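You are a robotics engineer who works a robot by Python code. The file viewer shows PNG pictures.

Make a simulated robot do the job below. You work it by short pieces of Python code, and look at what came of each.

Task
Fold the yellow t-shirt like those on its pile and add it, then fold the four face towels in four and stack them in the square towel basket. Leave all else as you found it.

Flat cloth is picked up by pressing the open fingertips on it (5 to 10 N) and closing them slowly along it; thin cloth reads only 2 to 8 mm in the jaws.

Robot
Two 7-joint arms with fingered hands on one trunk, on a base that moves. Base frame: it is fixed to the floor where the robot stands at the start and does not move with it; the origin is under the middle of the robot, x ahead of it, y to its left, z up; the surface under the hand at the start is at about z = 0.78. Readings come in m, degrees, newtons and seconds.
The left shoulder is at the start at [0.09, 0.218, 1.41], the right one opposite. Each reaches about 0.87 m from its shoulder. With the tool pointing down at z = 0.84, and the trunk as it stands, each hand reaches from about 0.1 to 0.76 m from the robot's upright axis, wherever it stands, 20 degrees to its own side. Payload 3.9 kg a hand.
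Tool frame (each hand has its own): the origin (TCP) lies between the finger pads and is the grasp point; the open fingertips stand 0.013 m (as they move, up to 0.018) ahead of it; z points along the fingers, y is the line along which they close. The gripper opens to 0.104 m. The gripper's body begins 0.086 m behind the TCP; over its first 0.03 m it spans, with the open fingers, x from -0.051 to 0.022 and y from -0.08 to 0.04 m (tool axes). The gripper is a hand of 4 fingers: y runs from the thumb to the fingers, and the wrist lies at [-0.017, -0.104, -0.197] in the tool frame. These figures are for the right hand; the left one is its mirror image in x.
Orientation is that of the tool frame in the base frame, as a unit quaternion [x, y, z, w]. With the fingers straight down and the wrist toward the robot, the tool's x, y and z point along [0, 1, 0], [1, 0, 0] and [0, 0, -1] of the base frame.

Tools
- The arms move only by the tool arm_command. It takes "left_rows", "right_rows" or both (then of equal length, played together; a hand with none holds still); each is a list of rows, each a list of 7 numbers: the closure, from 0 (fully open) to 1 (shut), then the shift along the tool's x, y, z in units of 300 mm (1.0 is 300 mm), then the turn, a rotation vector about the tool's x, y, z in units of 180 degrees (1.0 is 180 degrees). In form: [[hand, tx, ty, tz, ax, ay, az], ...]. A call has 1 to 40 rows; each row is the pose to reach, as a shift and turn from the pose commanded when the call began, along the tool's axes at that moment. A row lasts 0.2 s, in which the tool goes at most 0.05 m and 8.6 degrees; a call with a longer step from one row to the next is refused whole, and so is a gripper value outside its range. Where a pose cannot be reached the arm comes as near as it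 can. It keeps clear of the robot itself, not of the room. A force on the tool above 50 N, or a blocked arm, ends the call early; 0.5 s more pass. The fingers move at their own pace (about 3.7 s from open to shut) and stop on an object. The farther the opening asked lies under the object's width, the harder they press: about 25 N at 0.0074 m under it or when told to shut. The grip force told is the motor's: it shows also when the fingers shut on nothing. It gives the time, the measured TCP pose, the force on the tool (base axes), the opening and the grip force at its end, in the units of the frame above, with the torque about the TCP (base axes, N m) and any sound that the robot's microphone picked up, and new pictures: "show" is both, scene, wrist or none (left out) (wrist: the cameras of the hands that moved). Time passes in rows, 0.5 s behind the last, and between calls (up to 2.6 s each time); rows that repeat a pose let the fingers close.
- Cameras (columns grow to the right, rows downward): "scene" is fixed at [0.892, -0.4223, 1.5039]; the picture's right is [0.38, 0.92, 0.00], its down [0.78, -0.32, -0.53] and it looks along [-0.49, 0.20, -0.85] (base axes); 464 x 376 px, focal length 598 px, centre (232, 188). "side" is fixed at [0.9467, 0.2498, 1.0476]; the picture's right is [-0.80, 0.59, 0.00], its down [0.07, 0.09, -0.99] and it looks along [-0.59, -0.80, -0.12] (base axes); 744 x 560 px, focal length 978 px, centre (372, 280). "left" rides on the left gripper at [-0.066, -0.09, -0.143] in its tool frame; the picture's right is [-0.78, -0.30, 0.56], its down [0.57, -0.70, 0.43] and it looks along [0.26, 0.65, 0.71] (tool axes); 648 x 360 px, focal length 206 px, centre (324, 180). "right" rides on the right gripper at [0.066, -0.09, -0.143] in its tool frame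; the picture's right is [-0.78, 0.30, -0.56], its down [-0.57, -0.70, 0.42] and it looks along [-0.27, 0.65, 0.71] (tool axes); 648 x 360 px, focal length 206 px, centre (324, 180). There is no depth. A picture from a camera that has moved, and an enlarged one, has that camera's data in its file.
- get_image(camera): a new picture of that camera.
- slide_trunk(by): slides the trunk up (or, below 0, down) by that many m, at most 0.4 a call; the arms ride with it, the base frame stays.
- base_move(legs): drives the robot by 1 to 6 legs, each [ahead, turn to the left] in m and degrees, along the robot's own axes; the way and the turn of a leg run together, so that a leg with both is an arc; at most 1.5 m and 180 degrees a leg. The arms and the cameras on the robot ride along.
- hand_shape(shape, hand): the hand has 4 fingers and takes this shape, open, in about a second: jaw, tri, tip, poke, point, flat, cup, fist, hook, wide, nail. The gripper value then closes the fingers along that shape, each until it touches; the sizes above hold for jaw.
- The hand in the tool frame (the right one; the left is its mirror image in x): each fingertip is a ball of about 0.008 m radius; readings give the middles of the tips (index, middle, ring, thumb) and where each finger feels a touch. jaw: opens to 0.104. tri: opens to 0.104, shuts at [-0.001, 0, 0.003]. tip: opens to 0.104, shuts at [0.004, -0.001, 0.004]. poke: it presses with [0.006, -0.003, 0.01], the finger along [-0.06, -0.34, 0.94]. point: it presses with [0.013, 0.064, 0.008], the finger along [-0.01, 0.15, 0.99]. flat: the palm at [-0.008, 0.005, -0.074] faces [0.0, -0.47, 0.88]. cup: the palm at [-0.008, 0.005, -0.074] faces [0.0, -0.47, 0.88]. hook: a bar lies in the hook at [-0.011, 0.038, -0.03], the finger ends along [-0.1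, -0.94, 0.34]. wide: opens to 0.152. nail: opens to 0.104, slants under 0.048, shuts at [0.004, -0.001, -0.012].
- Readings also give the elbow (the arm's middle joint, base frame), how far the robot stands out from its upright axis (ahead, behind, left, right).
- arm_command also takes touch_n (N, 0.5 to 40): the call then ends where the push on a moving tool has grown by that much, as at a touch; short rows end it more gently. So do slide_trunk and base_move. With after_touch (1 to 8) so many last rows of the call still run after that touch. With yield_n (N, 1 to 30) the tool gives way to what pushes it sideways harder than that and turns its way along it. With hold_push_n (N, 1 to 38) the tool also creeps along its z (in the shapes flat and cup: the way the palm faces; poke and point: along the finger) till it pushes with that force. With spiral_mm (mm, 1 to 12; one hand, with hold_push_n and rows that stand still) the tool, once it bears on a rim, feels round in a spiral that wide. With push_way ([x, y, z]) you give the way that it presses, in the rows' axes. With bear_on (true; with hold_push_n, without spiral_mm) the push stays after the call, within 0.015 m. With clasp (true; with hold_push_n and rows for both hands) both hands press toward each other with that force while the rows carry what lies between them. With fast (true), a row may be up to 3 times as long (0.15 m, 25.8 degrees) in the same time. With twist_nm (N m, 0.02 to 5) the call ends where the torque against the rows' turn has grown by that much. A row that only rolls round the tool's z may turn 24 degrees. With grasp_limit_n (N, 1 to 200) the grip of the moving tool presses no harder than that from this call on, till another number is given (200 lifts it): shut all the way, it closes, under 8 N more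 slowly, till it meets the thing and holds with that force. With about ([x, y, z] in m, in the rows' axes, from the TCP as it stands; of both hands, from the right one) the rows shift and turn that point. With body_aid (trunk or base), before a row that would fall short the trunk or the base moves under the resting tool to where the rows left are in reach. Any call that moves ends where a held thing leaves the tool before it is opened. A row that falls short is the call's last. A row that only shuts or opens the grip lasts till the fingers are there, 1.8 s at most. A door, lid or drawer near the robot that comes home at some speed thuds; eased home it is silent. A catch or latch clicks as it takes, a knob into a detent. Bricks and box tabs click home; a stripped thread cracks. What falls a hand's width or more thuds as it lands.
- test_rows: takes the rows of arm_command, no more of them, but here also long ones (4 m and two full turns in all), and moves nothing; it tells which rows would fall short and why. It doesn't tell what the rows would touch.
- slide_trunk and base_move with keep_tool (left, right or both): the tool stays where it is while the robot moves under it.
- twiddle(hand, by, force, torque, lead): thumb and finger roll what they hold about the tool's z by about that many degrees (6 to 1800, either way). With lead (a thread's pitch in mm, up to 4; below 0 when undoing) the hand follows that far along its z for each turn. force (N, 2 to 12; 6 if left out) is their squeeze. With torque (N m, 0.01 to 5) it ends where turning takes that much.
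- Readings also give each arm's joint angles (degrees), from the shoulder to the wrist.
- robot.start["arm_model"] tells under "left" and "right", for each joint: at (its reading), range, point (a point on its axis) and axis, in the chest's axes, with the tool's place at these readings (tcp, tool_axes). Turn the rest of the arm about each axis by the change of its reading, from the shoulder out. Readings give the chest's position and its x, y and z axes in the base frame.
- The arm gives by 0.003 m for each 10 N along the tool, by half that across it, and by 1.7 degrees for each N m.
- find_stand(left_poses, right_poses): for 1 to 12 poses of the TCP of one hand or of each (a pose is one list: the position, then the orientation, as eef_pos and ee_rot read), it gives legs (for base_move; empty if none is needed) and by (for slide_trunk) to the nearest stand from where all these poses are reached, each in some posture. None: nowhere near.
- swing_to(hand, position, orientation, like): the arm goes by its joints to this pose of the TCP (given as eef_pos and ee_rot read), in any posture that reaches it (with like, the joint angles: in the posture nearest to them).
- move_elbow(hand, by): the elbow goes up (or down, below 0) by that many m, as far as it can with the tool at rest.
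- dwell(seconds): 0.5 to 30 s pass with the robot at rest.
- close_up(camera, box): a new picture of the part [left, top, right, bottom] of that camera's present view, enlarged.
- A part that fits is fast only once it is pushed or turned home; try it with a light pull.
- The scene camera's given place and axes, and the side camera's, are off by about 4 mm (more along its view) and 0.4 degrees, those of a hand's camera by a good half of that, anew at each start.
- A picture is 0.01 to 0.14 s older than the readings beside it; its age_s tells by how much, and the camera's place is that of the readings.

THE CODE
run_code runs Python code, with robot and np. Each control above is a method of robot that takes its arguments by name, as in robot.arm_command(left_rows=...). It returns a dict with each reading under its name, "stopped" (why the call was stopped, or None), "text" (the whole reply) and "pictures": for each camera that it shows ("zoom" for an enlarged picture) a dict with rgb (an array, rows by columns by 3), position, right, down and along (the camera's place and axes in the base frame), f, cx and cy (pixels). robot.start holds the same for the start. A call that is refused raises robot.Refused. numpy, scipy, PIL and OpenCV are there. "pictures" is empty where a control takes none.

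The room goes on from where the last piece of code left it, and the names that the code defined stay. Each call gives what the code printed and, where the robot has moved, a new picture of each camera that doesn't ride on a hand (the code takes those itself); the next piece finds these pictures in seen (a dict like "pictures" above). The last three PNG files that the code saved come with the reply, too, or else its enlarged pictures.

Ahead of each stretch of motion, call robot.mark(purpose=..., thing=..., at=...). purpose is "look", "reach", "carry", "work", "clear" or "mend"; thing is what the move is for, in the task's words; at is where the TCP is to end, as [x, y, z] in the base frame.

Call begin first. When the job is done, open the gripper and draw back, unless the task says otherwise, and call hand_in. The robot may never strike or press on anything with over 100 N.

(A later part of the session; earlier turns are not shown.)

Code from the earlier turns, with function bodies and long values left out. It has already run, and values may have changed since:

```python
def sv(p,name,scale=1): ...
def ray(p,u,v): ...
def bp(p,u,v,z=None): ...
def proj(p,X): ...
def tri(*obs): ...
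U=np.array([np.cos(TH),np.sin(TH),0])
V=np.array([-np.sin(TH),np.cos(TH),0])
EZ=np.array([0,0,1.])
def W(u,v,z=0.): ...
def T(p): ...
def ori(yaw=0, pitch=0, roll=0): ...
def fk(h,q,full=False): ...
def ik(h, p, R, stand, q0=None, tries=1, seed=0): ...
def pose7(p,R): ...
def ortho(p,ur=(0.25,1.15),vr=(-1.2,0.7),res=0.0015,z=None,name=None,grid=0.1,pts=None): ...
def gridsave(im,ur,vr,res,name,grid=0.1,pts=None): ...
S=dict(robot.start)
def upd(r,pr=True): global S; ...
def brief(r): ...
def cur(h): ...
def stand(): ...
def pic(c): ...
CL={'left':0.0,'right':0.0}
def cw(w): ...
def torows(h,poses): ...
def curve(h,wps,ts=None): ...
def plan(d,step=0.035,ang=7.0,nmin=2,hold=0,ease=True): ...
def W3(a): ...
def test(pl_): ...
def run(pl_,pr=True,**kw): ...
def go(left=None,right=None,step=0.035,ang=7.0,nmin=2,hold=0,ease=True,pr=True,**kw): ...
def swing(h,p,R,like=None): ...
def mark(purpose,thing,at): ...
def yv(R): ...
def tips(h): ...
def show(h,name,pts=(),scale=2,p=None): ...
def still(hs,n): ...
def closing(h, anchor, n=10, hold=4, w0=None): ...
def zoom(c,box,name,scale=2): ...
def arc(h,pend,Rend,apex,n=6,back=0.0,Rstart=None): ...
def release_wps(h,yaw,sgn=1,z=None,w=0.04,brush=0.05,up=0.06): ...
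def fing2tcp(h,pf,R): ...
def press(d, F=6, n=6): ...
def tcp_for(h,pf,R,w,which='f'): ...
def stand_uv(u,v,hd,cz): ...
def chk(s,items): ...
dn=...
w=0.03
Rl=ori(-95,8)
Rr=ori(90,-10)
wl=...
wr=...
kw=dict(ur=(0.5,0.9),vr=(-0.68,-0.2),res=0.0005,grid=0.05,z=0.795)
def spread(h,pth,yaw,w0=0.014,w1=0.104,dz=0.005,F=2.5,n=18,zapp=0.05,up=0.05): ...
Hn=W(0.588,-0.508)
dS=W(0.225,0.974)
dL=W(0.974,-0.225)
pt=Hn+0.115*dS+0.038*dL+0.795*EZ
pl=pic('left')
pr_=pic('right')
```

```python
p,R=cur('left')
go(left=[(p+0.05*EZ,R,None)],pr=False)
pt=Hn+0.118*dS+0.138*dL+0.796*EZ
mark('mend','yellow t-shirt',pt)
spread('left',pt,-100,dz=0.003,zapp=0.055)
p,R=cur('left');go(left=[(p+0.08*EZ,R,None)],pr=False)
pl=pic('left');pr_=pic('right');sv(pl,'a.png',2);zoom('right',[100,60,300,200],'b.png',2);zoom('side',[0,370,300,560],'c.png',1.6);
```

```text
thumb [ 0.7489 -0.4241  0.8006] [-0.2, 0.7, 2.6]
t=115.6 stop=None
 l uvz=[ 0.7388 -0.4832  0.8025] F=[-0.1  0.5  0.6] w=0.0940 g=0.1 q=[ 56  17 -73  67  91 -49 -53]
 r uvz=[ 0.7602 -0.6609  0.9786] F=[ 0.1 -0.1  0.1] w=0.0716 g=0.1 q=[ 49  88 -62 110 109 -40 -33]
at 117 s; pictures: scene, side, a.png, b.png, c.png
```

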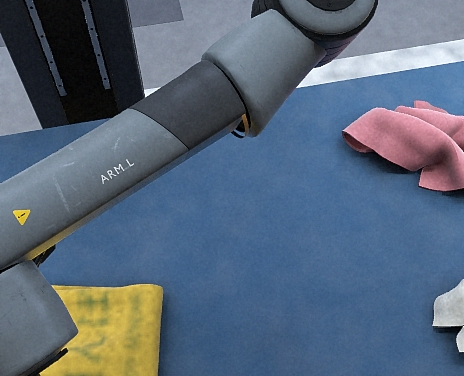

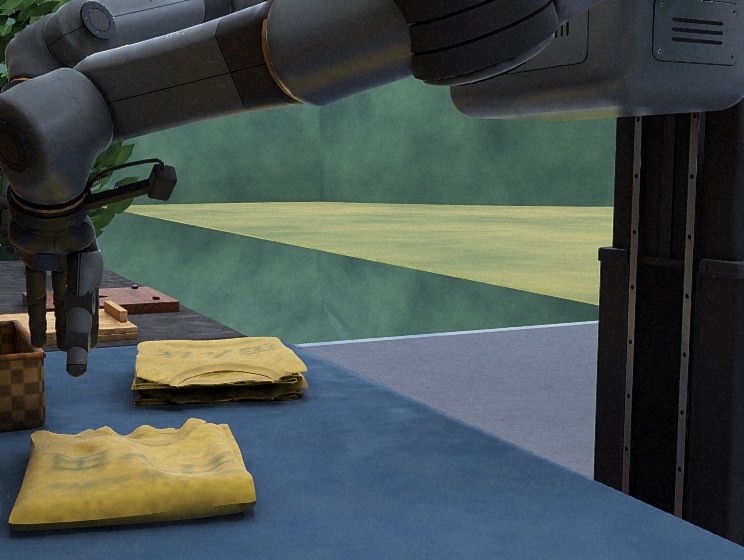

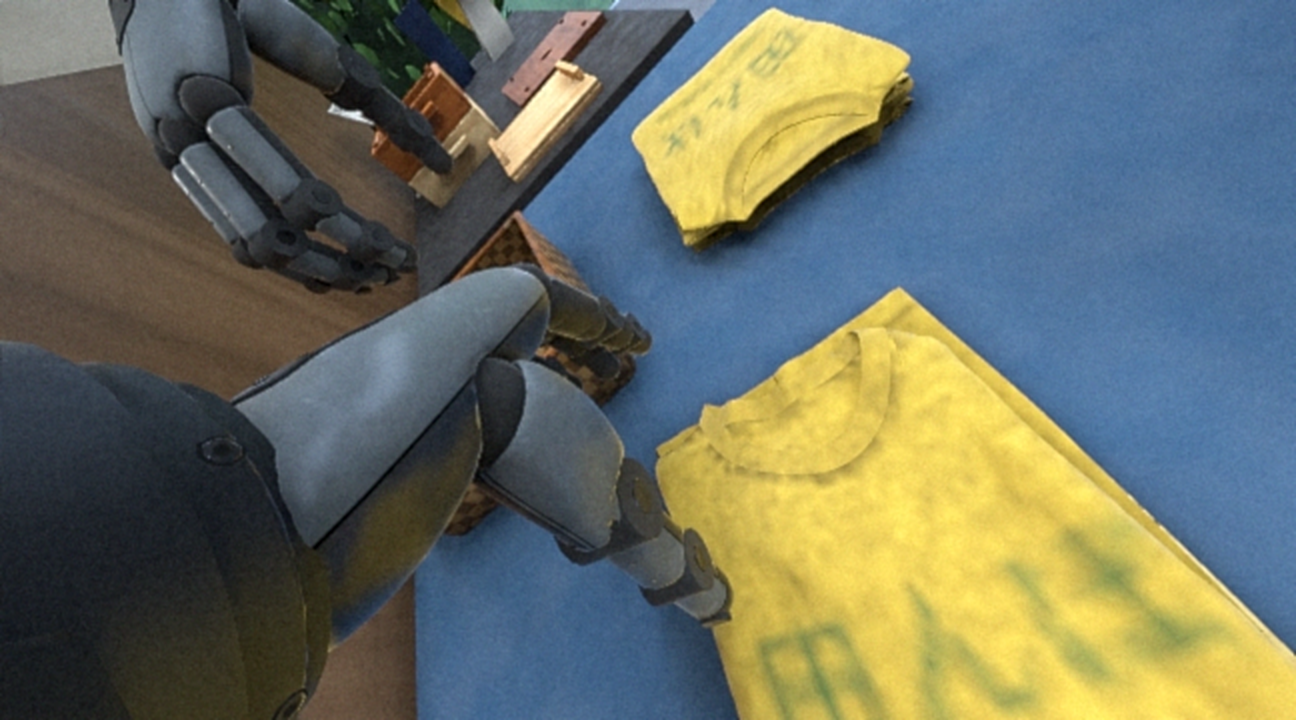

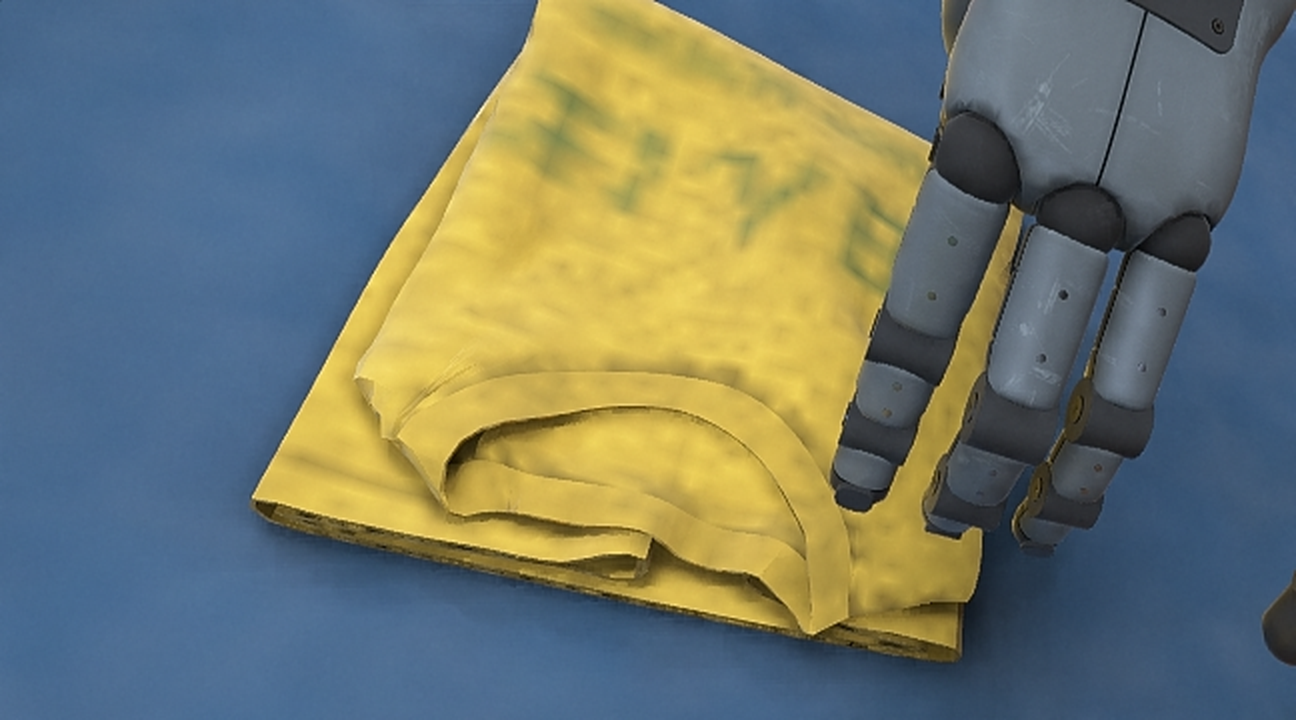

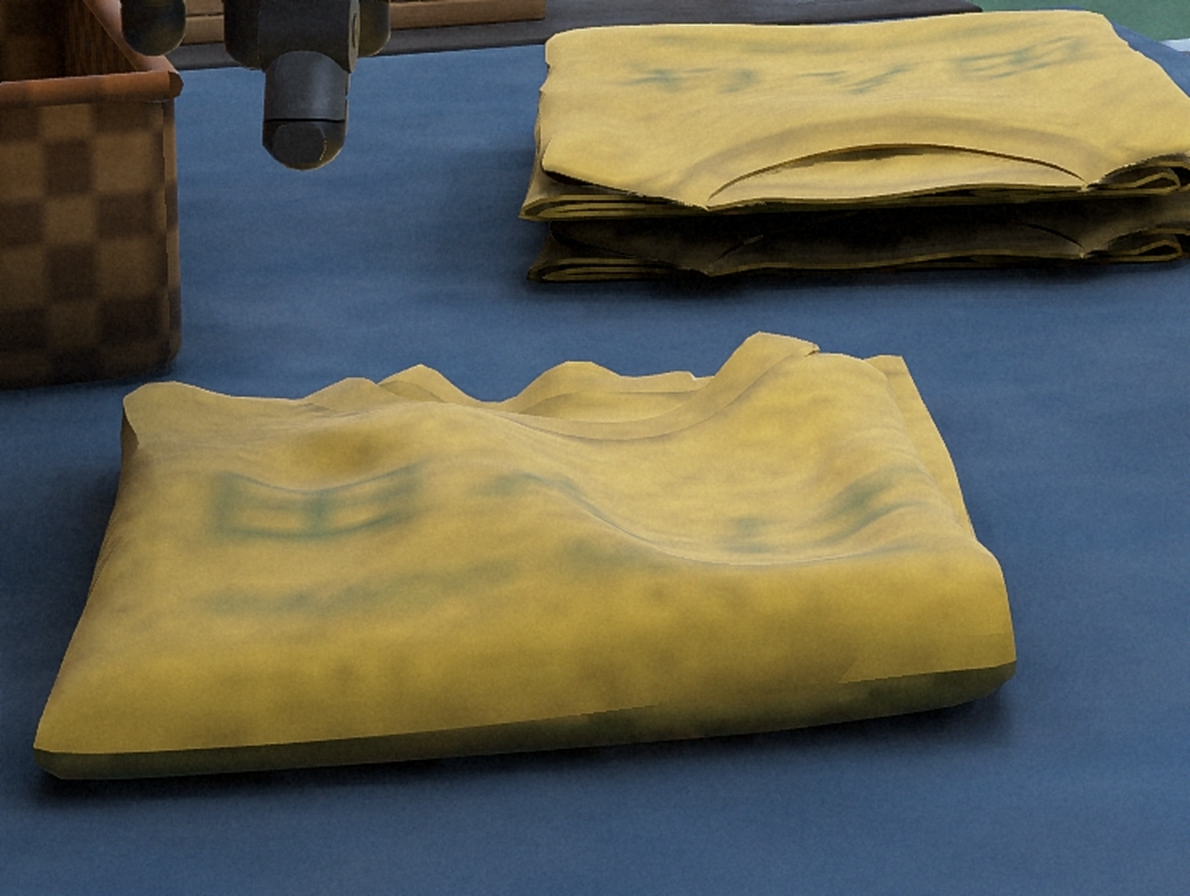

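```python
C0=W(0.70,-0.405)
mark('work','yellow t-shirt',W(0.66,-0.40,0.80))
Rs=ori(-148,0)
off=lambda R:R.apply([0.006,0,0])
pl_=plan({'left':[(C0-off(Rs)+0.86*EZ,Rs,cw(0.09)),(C0-off(Rs)+0.806*EZ,Rs,None)]});t=test(pl_);print(t[:100])
if t.startswith('every'):
    run(pl_,pr=False);run(still(['left'],8),hold_push_n=4)
    z=cur('left')[0][2];C1=W(0.66,-0.40)
    def turnw(a0,a1,n): return [(C0+(C1-C0)*(a+148)/180-off(ori(a))+z*EZ,ori(a),None) for a in np.linspace(a0,a1,n+1)[1:]]
    print(test(plan({'left':turnw(-148,32,6)},ang=6))[:300])
    run(plan({'left':turnw(-148,-103,2)},ang=5),hold_push_n=4)
    zoom('right',[100,40,320,200],'b.png',2)
```

```text
every row is in reach
left fingertips at the last pose, as now bent (base frame): [[0.557, -0.527, 0
t=121.5 stop=None
 l uvz=[ 0.6963 -0.401   0.8015] F=[-0.6  0.6  3. ] w=0.0904 g=5.0 q=[ 58  18 -72  64 102 -78 -99]
 r uvz=[ 0.7599 -0.6608  0.9789] F=[-0.2  0.   0. ] w=0.0716 g=0.1 q=[ 49  88 -62 110 109 -40 -33]
  off left [-0.0002 -0.0001 -0.0043] 0.2
every row is in reach
left fingertips at the last pose, as now bent (base frame): [[0.638, -0.504, 0.798], [0.628, -0.484, 0.797], [0.619, -0.463, 0.801], [0.534, -0.534, 0.798]]
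t=123.8 stop=None
 l uvz=[ 0.6847 -0.4022  0.8003] F=[0.5 0.  3.5] w=0.0896 g=0.1 q=[ 48  34 -72  91  84 -50 -49]
 r uvz=[ 0.7599 -0.6607  0.9789] F=[ 0.  -0.1  0.1] w=0.0716 g=0.1 q=[ 49  88 -62 110 109 -40 -33]
at 124 s; pictures: scene, side, b.png
```

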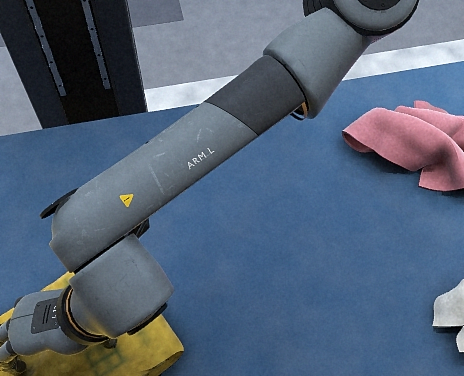

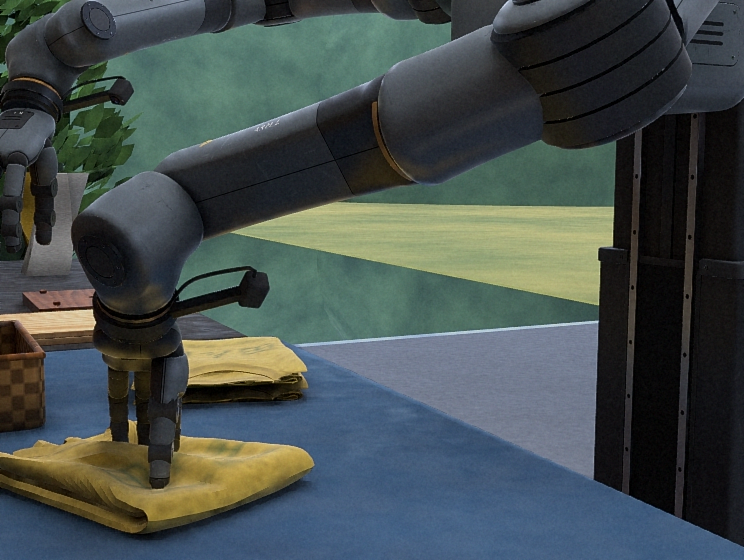

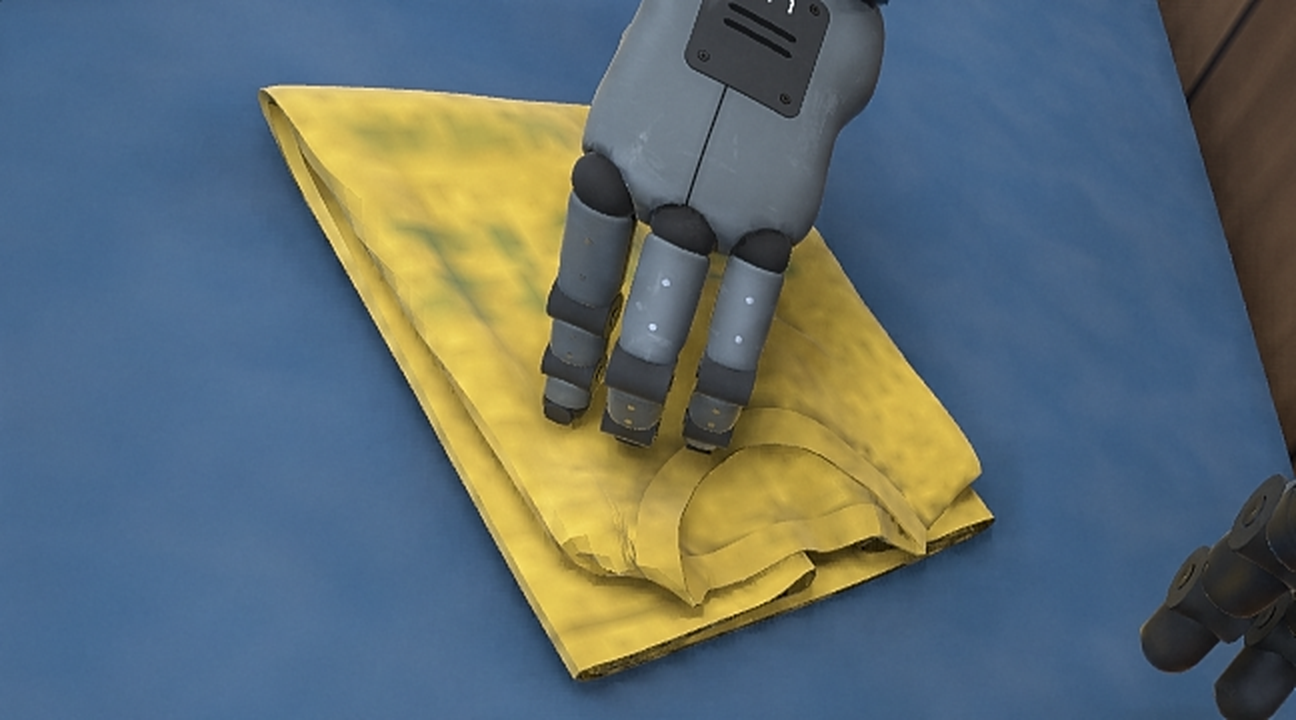

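```python
z=cur('left')[0][2]
run(plan({'left':turnw(-103,33,5)},ang=5.5),hold_push_n=4)
pr_=pic('right');pl=pic('left');kw=dict(ur=(0.45,0.85),vr=(-0.62,-0.2),res=0.0005,grid=0.05,z=0.79)
ortho(pr_,name='a.png',**kw);ortho(pl,name='b.png',**kw);
```

```text
t=129.6 stop=None
 l uvz=[ 0.6625 -0.4054  0.7993] F=[0.2 0.5 3.9] w=0.0900 g=0.4 q=[  6  -4 -54  84 -34 -90  90]
 r uvz=[ 0.7599 -0.6607  0.9789] F=[0.  0.  0.1] w=0.0716 g=0.0 q=[ 49  88 -62 110 109 -40 -33]
at 130 s; pictures: scene, side, a.png, b.png
```

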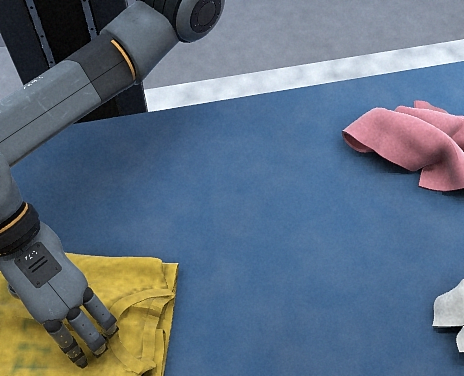

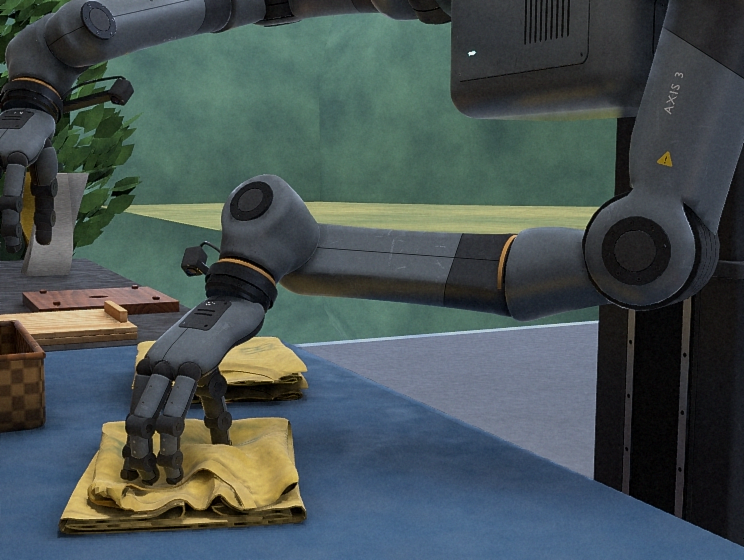

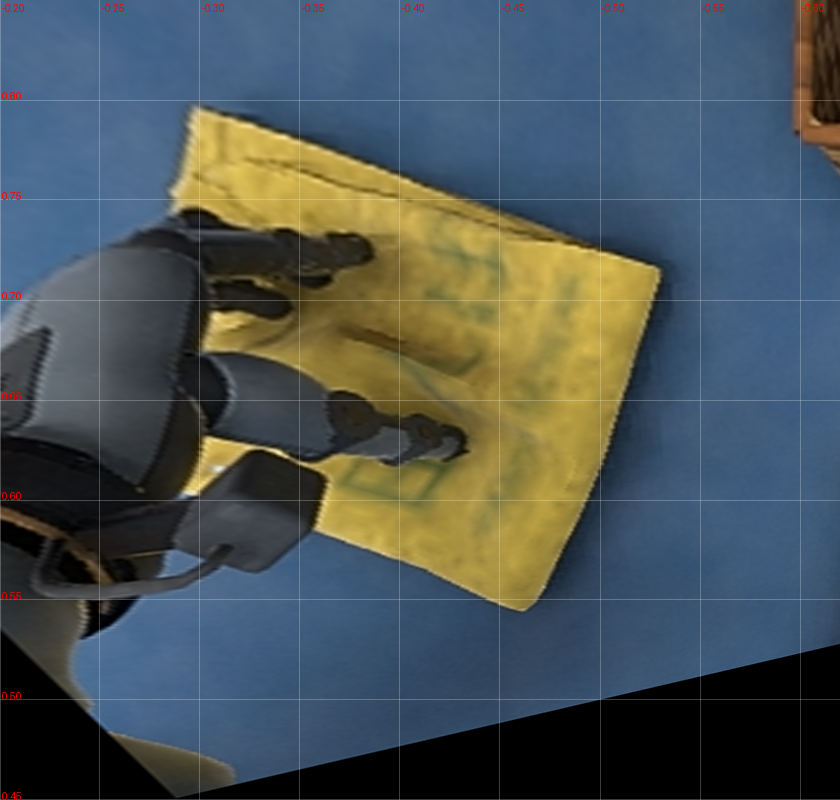

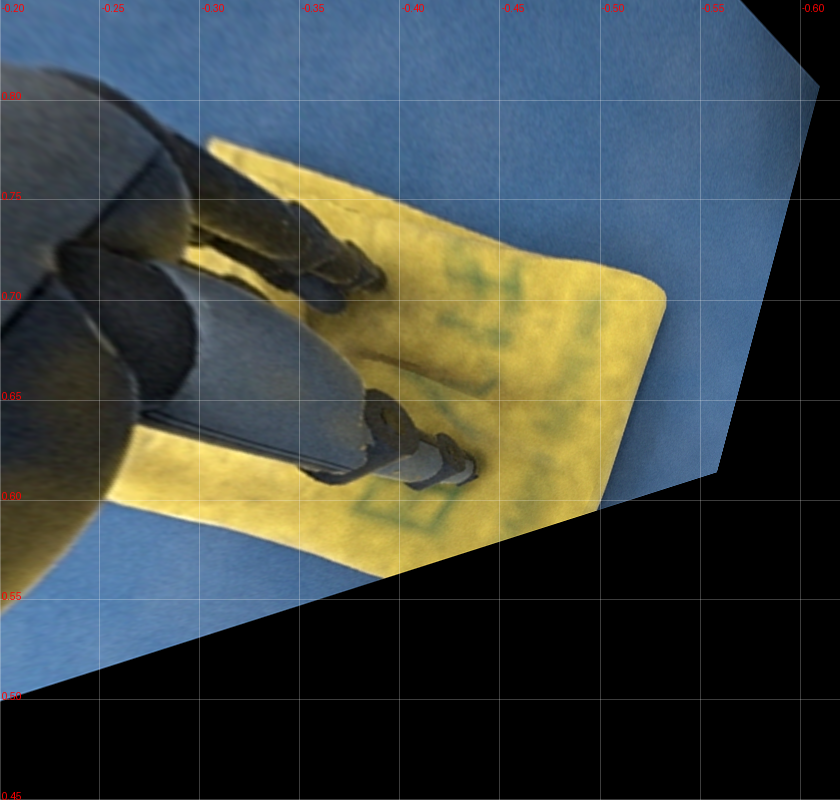

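```python
p,R=cur('left');RL=ori(-31,7);RR=ori(-3,7)
EL=W(0.590,-0.293);ER=W(0.552,-0.436)
gL=EL+yv(RL)*0.020;gR=ER+yv(RR)*0.020
mark('reach','yellow t-shirt',gL+0.8*EZ)
pl_=plan({'left':[(p+0.055*EZ,R,None),(gL+0.875*EZ,ori(-20,5),cw(0.046)),(gL+0.84*EZ,RL,None)],'right':[(W(0.73,-0.64,0.96),ori(45,0),None),(gR+0.89*EZ-0.03*V,ori(5,5),cw(0.046)),(gR+0.84*EZ,RR,None)]});t=test(pl_);print(t[:100])
if t.startswith('every'):
    run(pl_)
    pl=show('left','a.png',dn('left',0.781));pr_=show('right','b.png',dn('right',0.781))
```

```text
every row is in reach
left fingertips at the last pose, as now bent (base frame): [[0.576, -0.445, 0
t=130.8 stop=stopped in row 3 (left hand): the held thing left the tool; the commanded pose is now the measured one
 l uvz=[ 0.6616 -0.4023  0.8559] F=[-0.1  0.3  0.1] w=0.0835 g=0.1 q=[ 11   2 -58  96 -27 -98  86]
 r uvz=[ 0.7165 -0.6288  0.9527] F=[-0.1 -0.2 -0.3] w=0.0655 g=0.1 q=[ 44  94 -69 127  72 -26  10]
  off left [ 0.0545 -0.099   0.0159] 59.6
  off right [ 0.1445 -0.1918  0.1127] 44.9
at 131 s; pictures: scene, side, a.png, b.png
```

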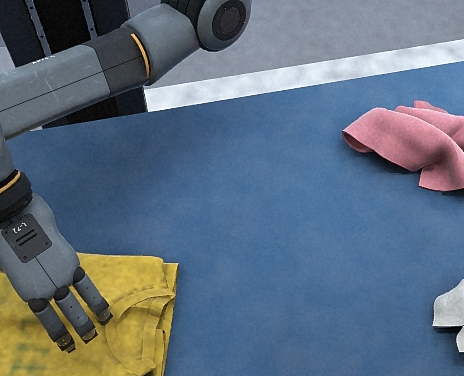

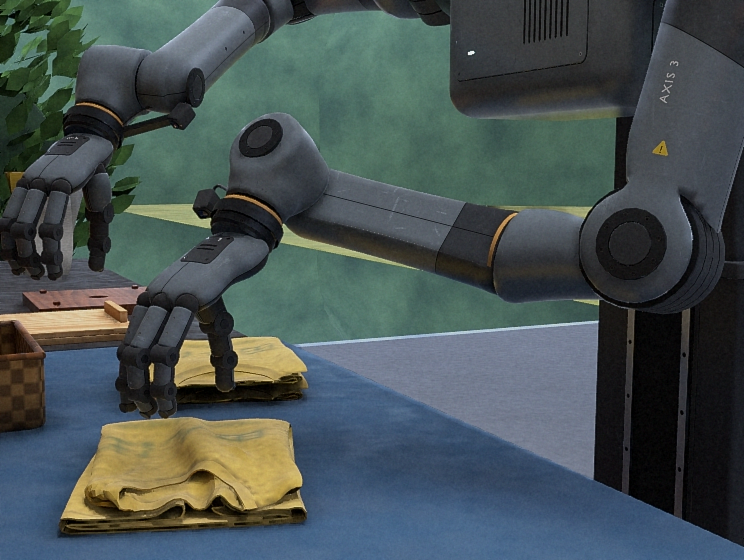

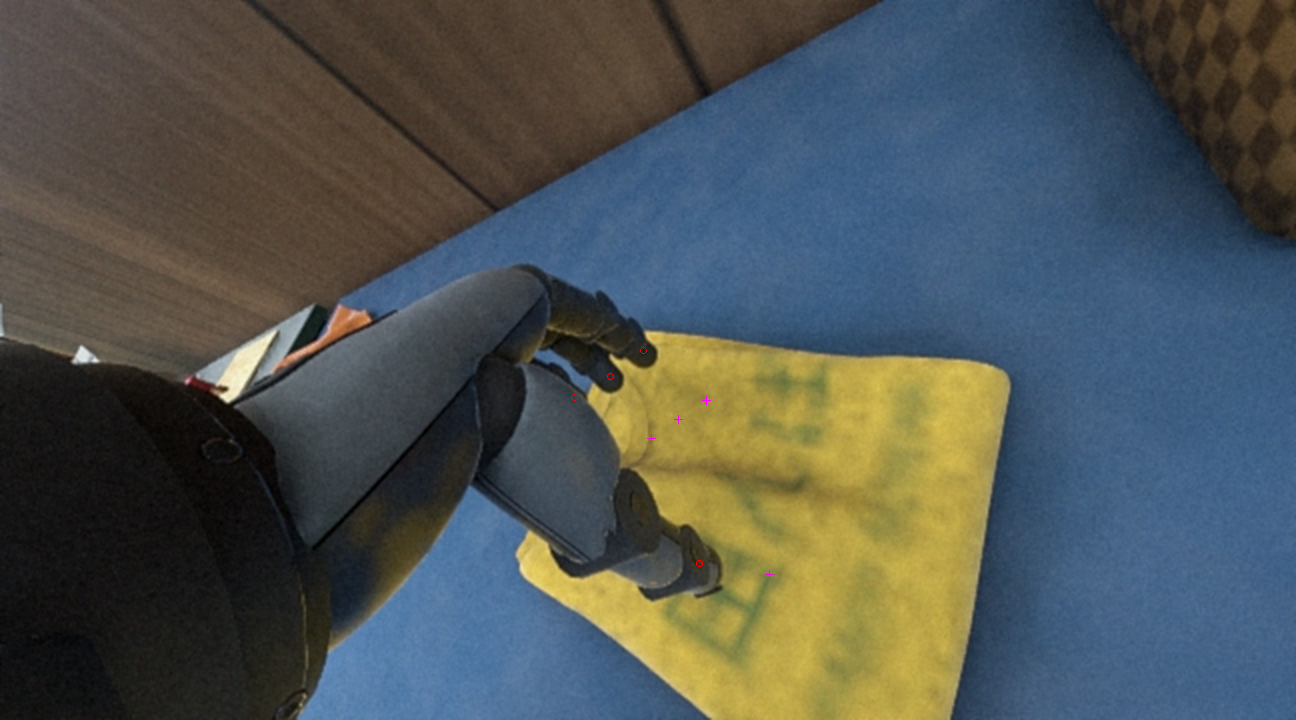

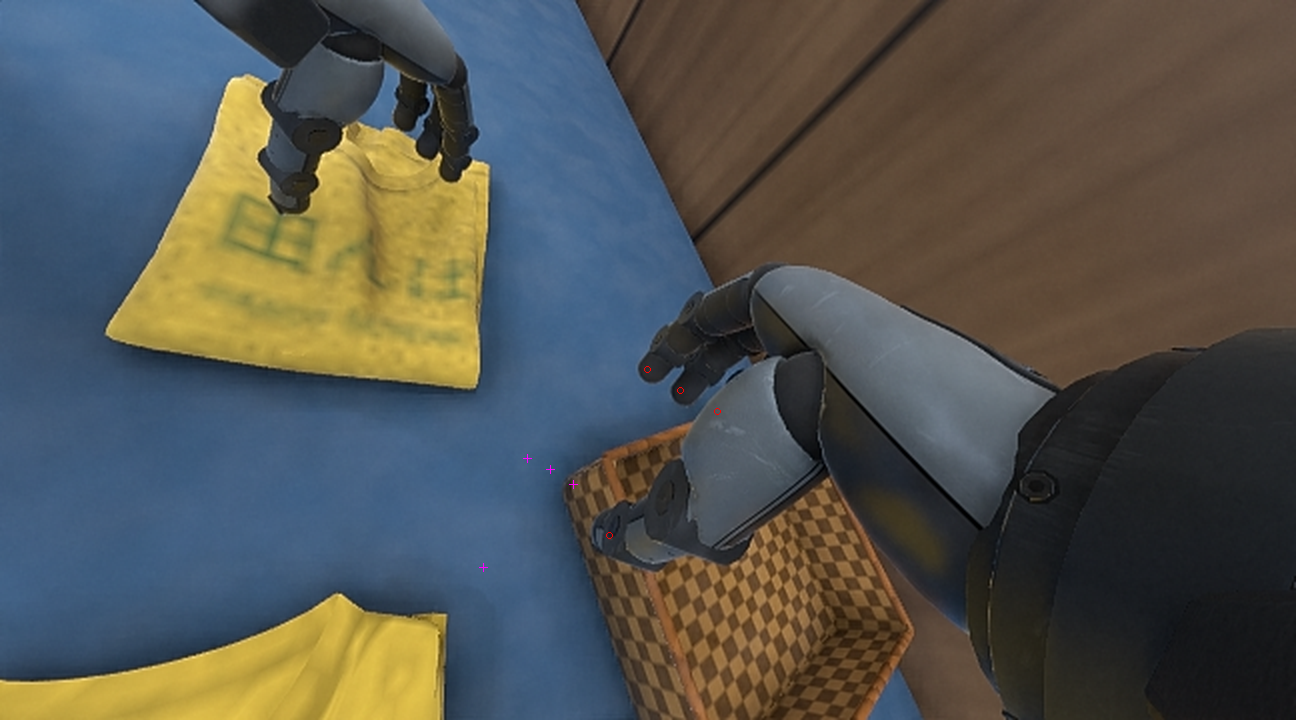

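```python
CL['left']=cw(S['left_width']);CL['right']=cw(S['right_width'])
pl_=plan({'left':[(gL+0.875*EZ,ori(-20,5),cw(0.046)),(gL+0.84*EZ,RL,None)],'right':[(gR+0.89*EZ-0.03*V,ori(5,5),cw(0.046)),(gR+0.84*EZ,RR,None)]});t=test(pl_);print(t[:100])
if t.startswith('every'):
    run(pl_)
    pl=show('left','a.png',dn('left',0.781));pr_=show('right','b.png',dn('right',0.781))
```

```text
every row is in reach
left fingertips at the last pose, as now bent (base frame): [[0.575, -0.445, 0
t=134.0 stop=None
 l uvz=[ 0.6072 -0.3027  0.8403] F=[-0.3  0.3  0. ] w=0.0457 g=0.1 q=[  0  50 -59 127  -9 -49  50]
 r uvz=[ 0.5717 -0.4361  0.841 ] F=[-0.1 -0.3  0.1] w=0.0461 g=0.1 q=[  61   46 -122  130   -6  -88  132]
at 134 s; pictures: scene, side, a.png, b.png
```

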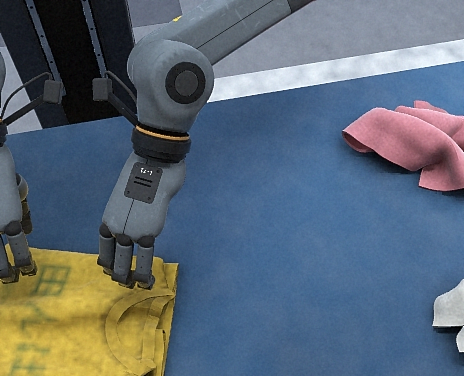

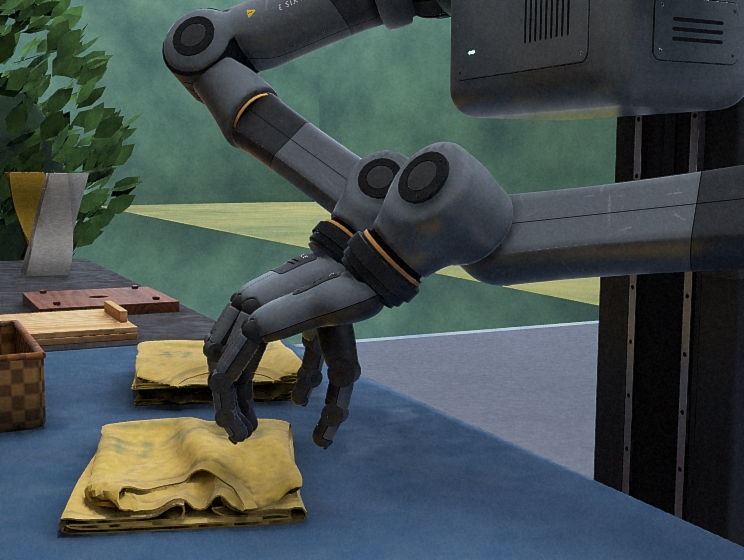

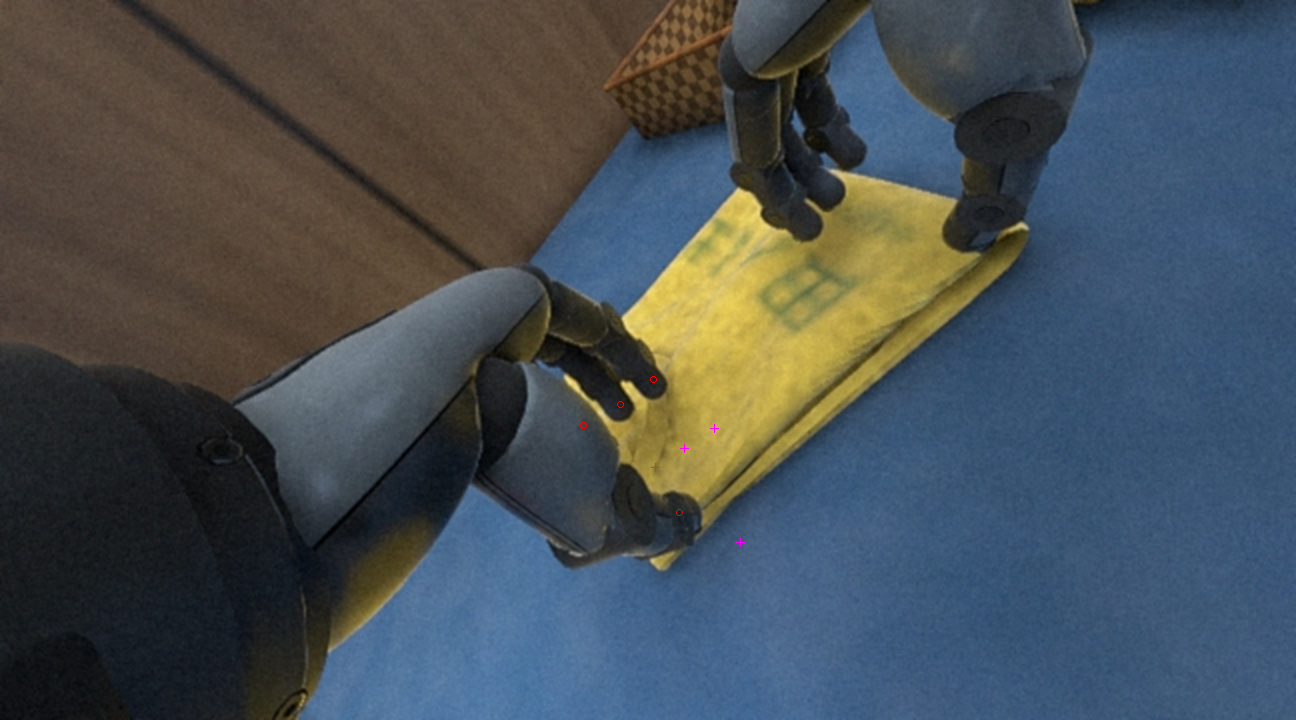

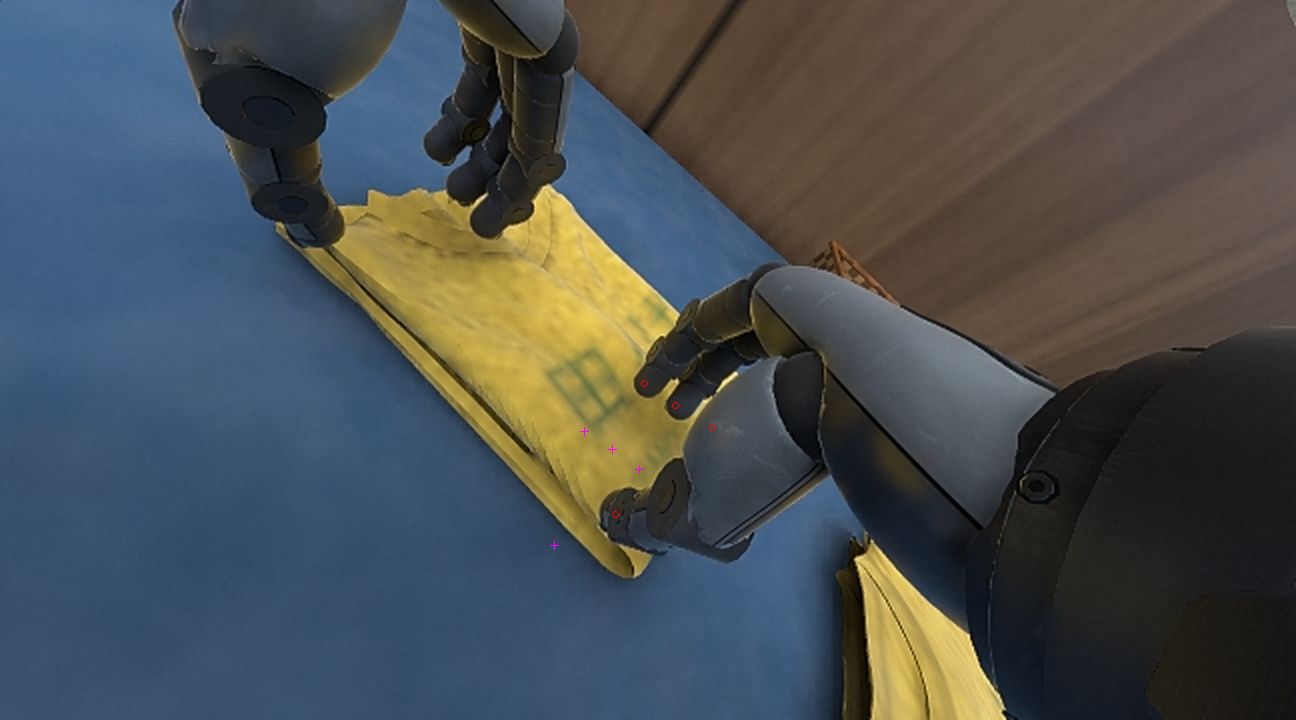

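```python
r=press({'left':(gL+0.002*U+0.797*EZ,RL),'right':(gR+0.001*U+0.800*EZ,RR)},F=7)
print(r.get('left_touch'),r.get('right_touch'))
zoom('left',[260,140,440,300],'a.png',1.5);zoom('right',[210,140,390,300],'b.png',1.5);
```

```text
t=137.8 stop=None
 l uvz=[ 0.6089 -0.304   0.7943] F=[0.3 0.7 6.2] w=0.0461 g=0.0 q=[ -1  46 -60 118 -13 -42  50]
 r uvz=[ 0.573  -0.437   0.7979] F=[ 0.3 -0.6  6.6] w=0.0464 g=0.1 q=[  58   43 -124  122   -9  -85  134]
[None, None, None, [-0.0043, -0.0361, 0.0129]] [None, None, None, [0.0038, -0.035, 0.0129]]
at 138 s; pictures: scene, side, a.png, b.png
```

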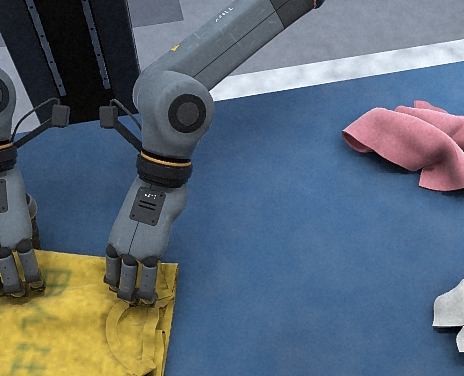

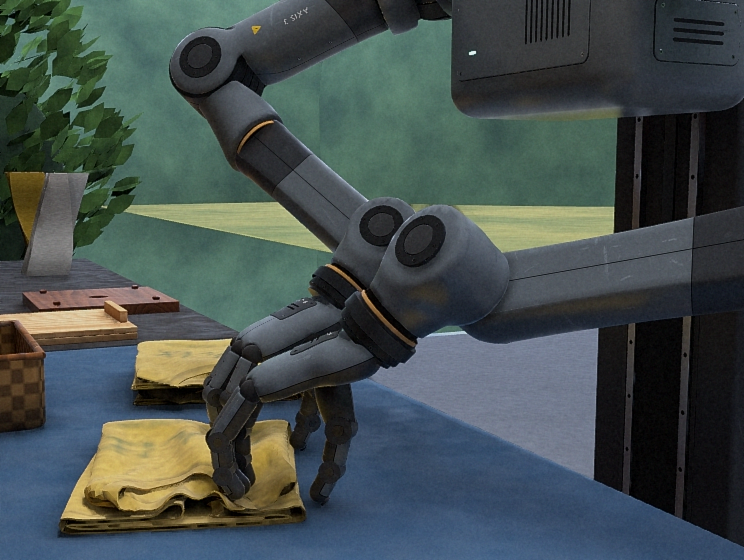

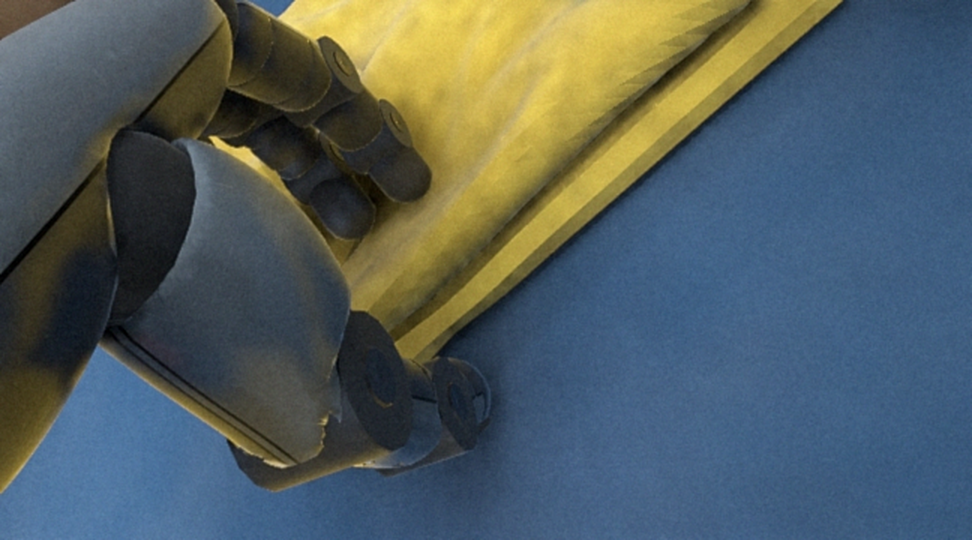

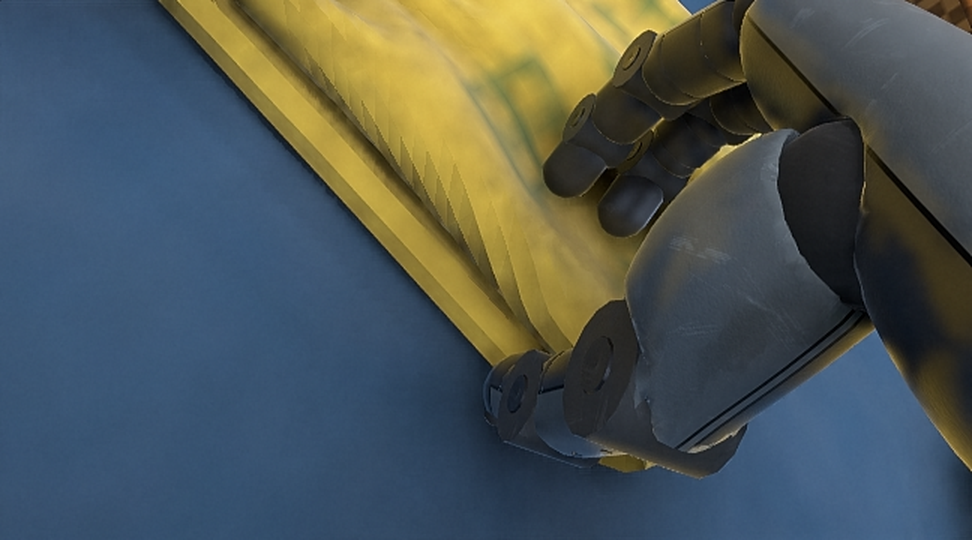

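```python
r=run({'left':closing('left',1,n=12),'right':closing('right',1,n=12)},hold_push_n=7)
print(r['left_fingertips'],r['right_fingertips'],r.get('left_touch'),r.get('right_touch'))
zoom('left',[260,100,520,300],'a.png',2);zoom('right',[130,100,390,300],'b.png',2);zoom('side',[50,390,350,550],'c.png',1.6);
```

```text
t=141.5 stop=None
 l uvz=[ 0.6261 -0.3149  0.7947] F=[-2.2  1.5  7.7] w=0.0061 g=25.1 q=[  2  43 -60 115 -11 -43  50]
 r uvz=[ 0.5924 -0.4373  0.8   ] F=[-1.7  1.2  6.8] w=0.0086 g=24.6 q=[  59   44 -122  121   -7  -82  133]
[[-0.0078, 0.0092, 0.004], [0.0113, 0.0099, 0.0026], [0.0304, 0.0062, 0.0016], [-0.0013, -0.0078, 0.0006]] [[0.0083, 0.0108, 0.002], [-0.0108, 0.0126, 0.0034], [-0.0302, 0.0084, -0.0004], [0.0014, -0.0061, 0.0014]] None None
at 142 s; pictures: scene, side, a.png, b.png, c.png
```

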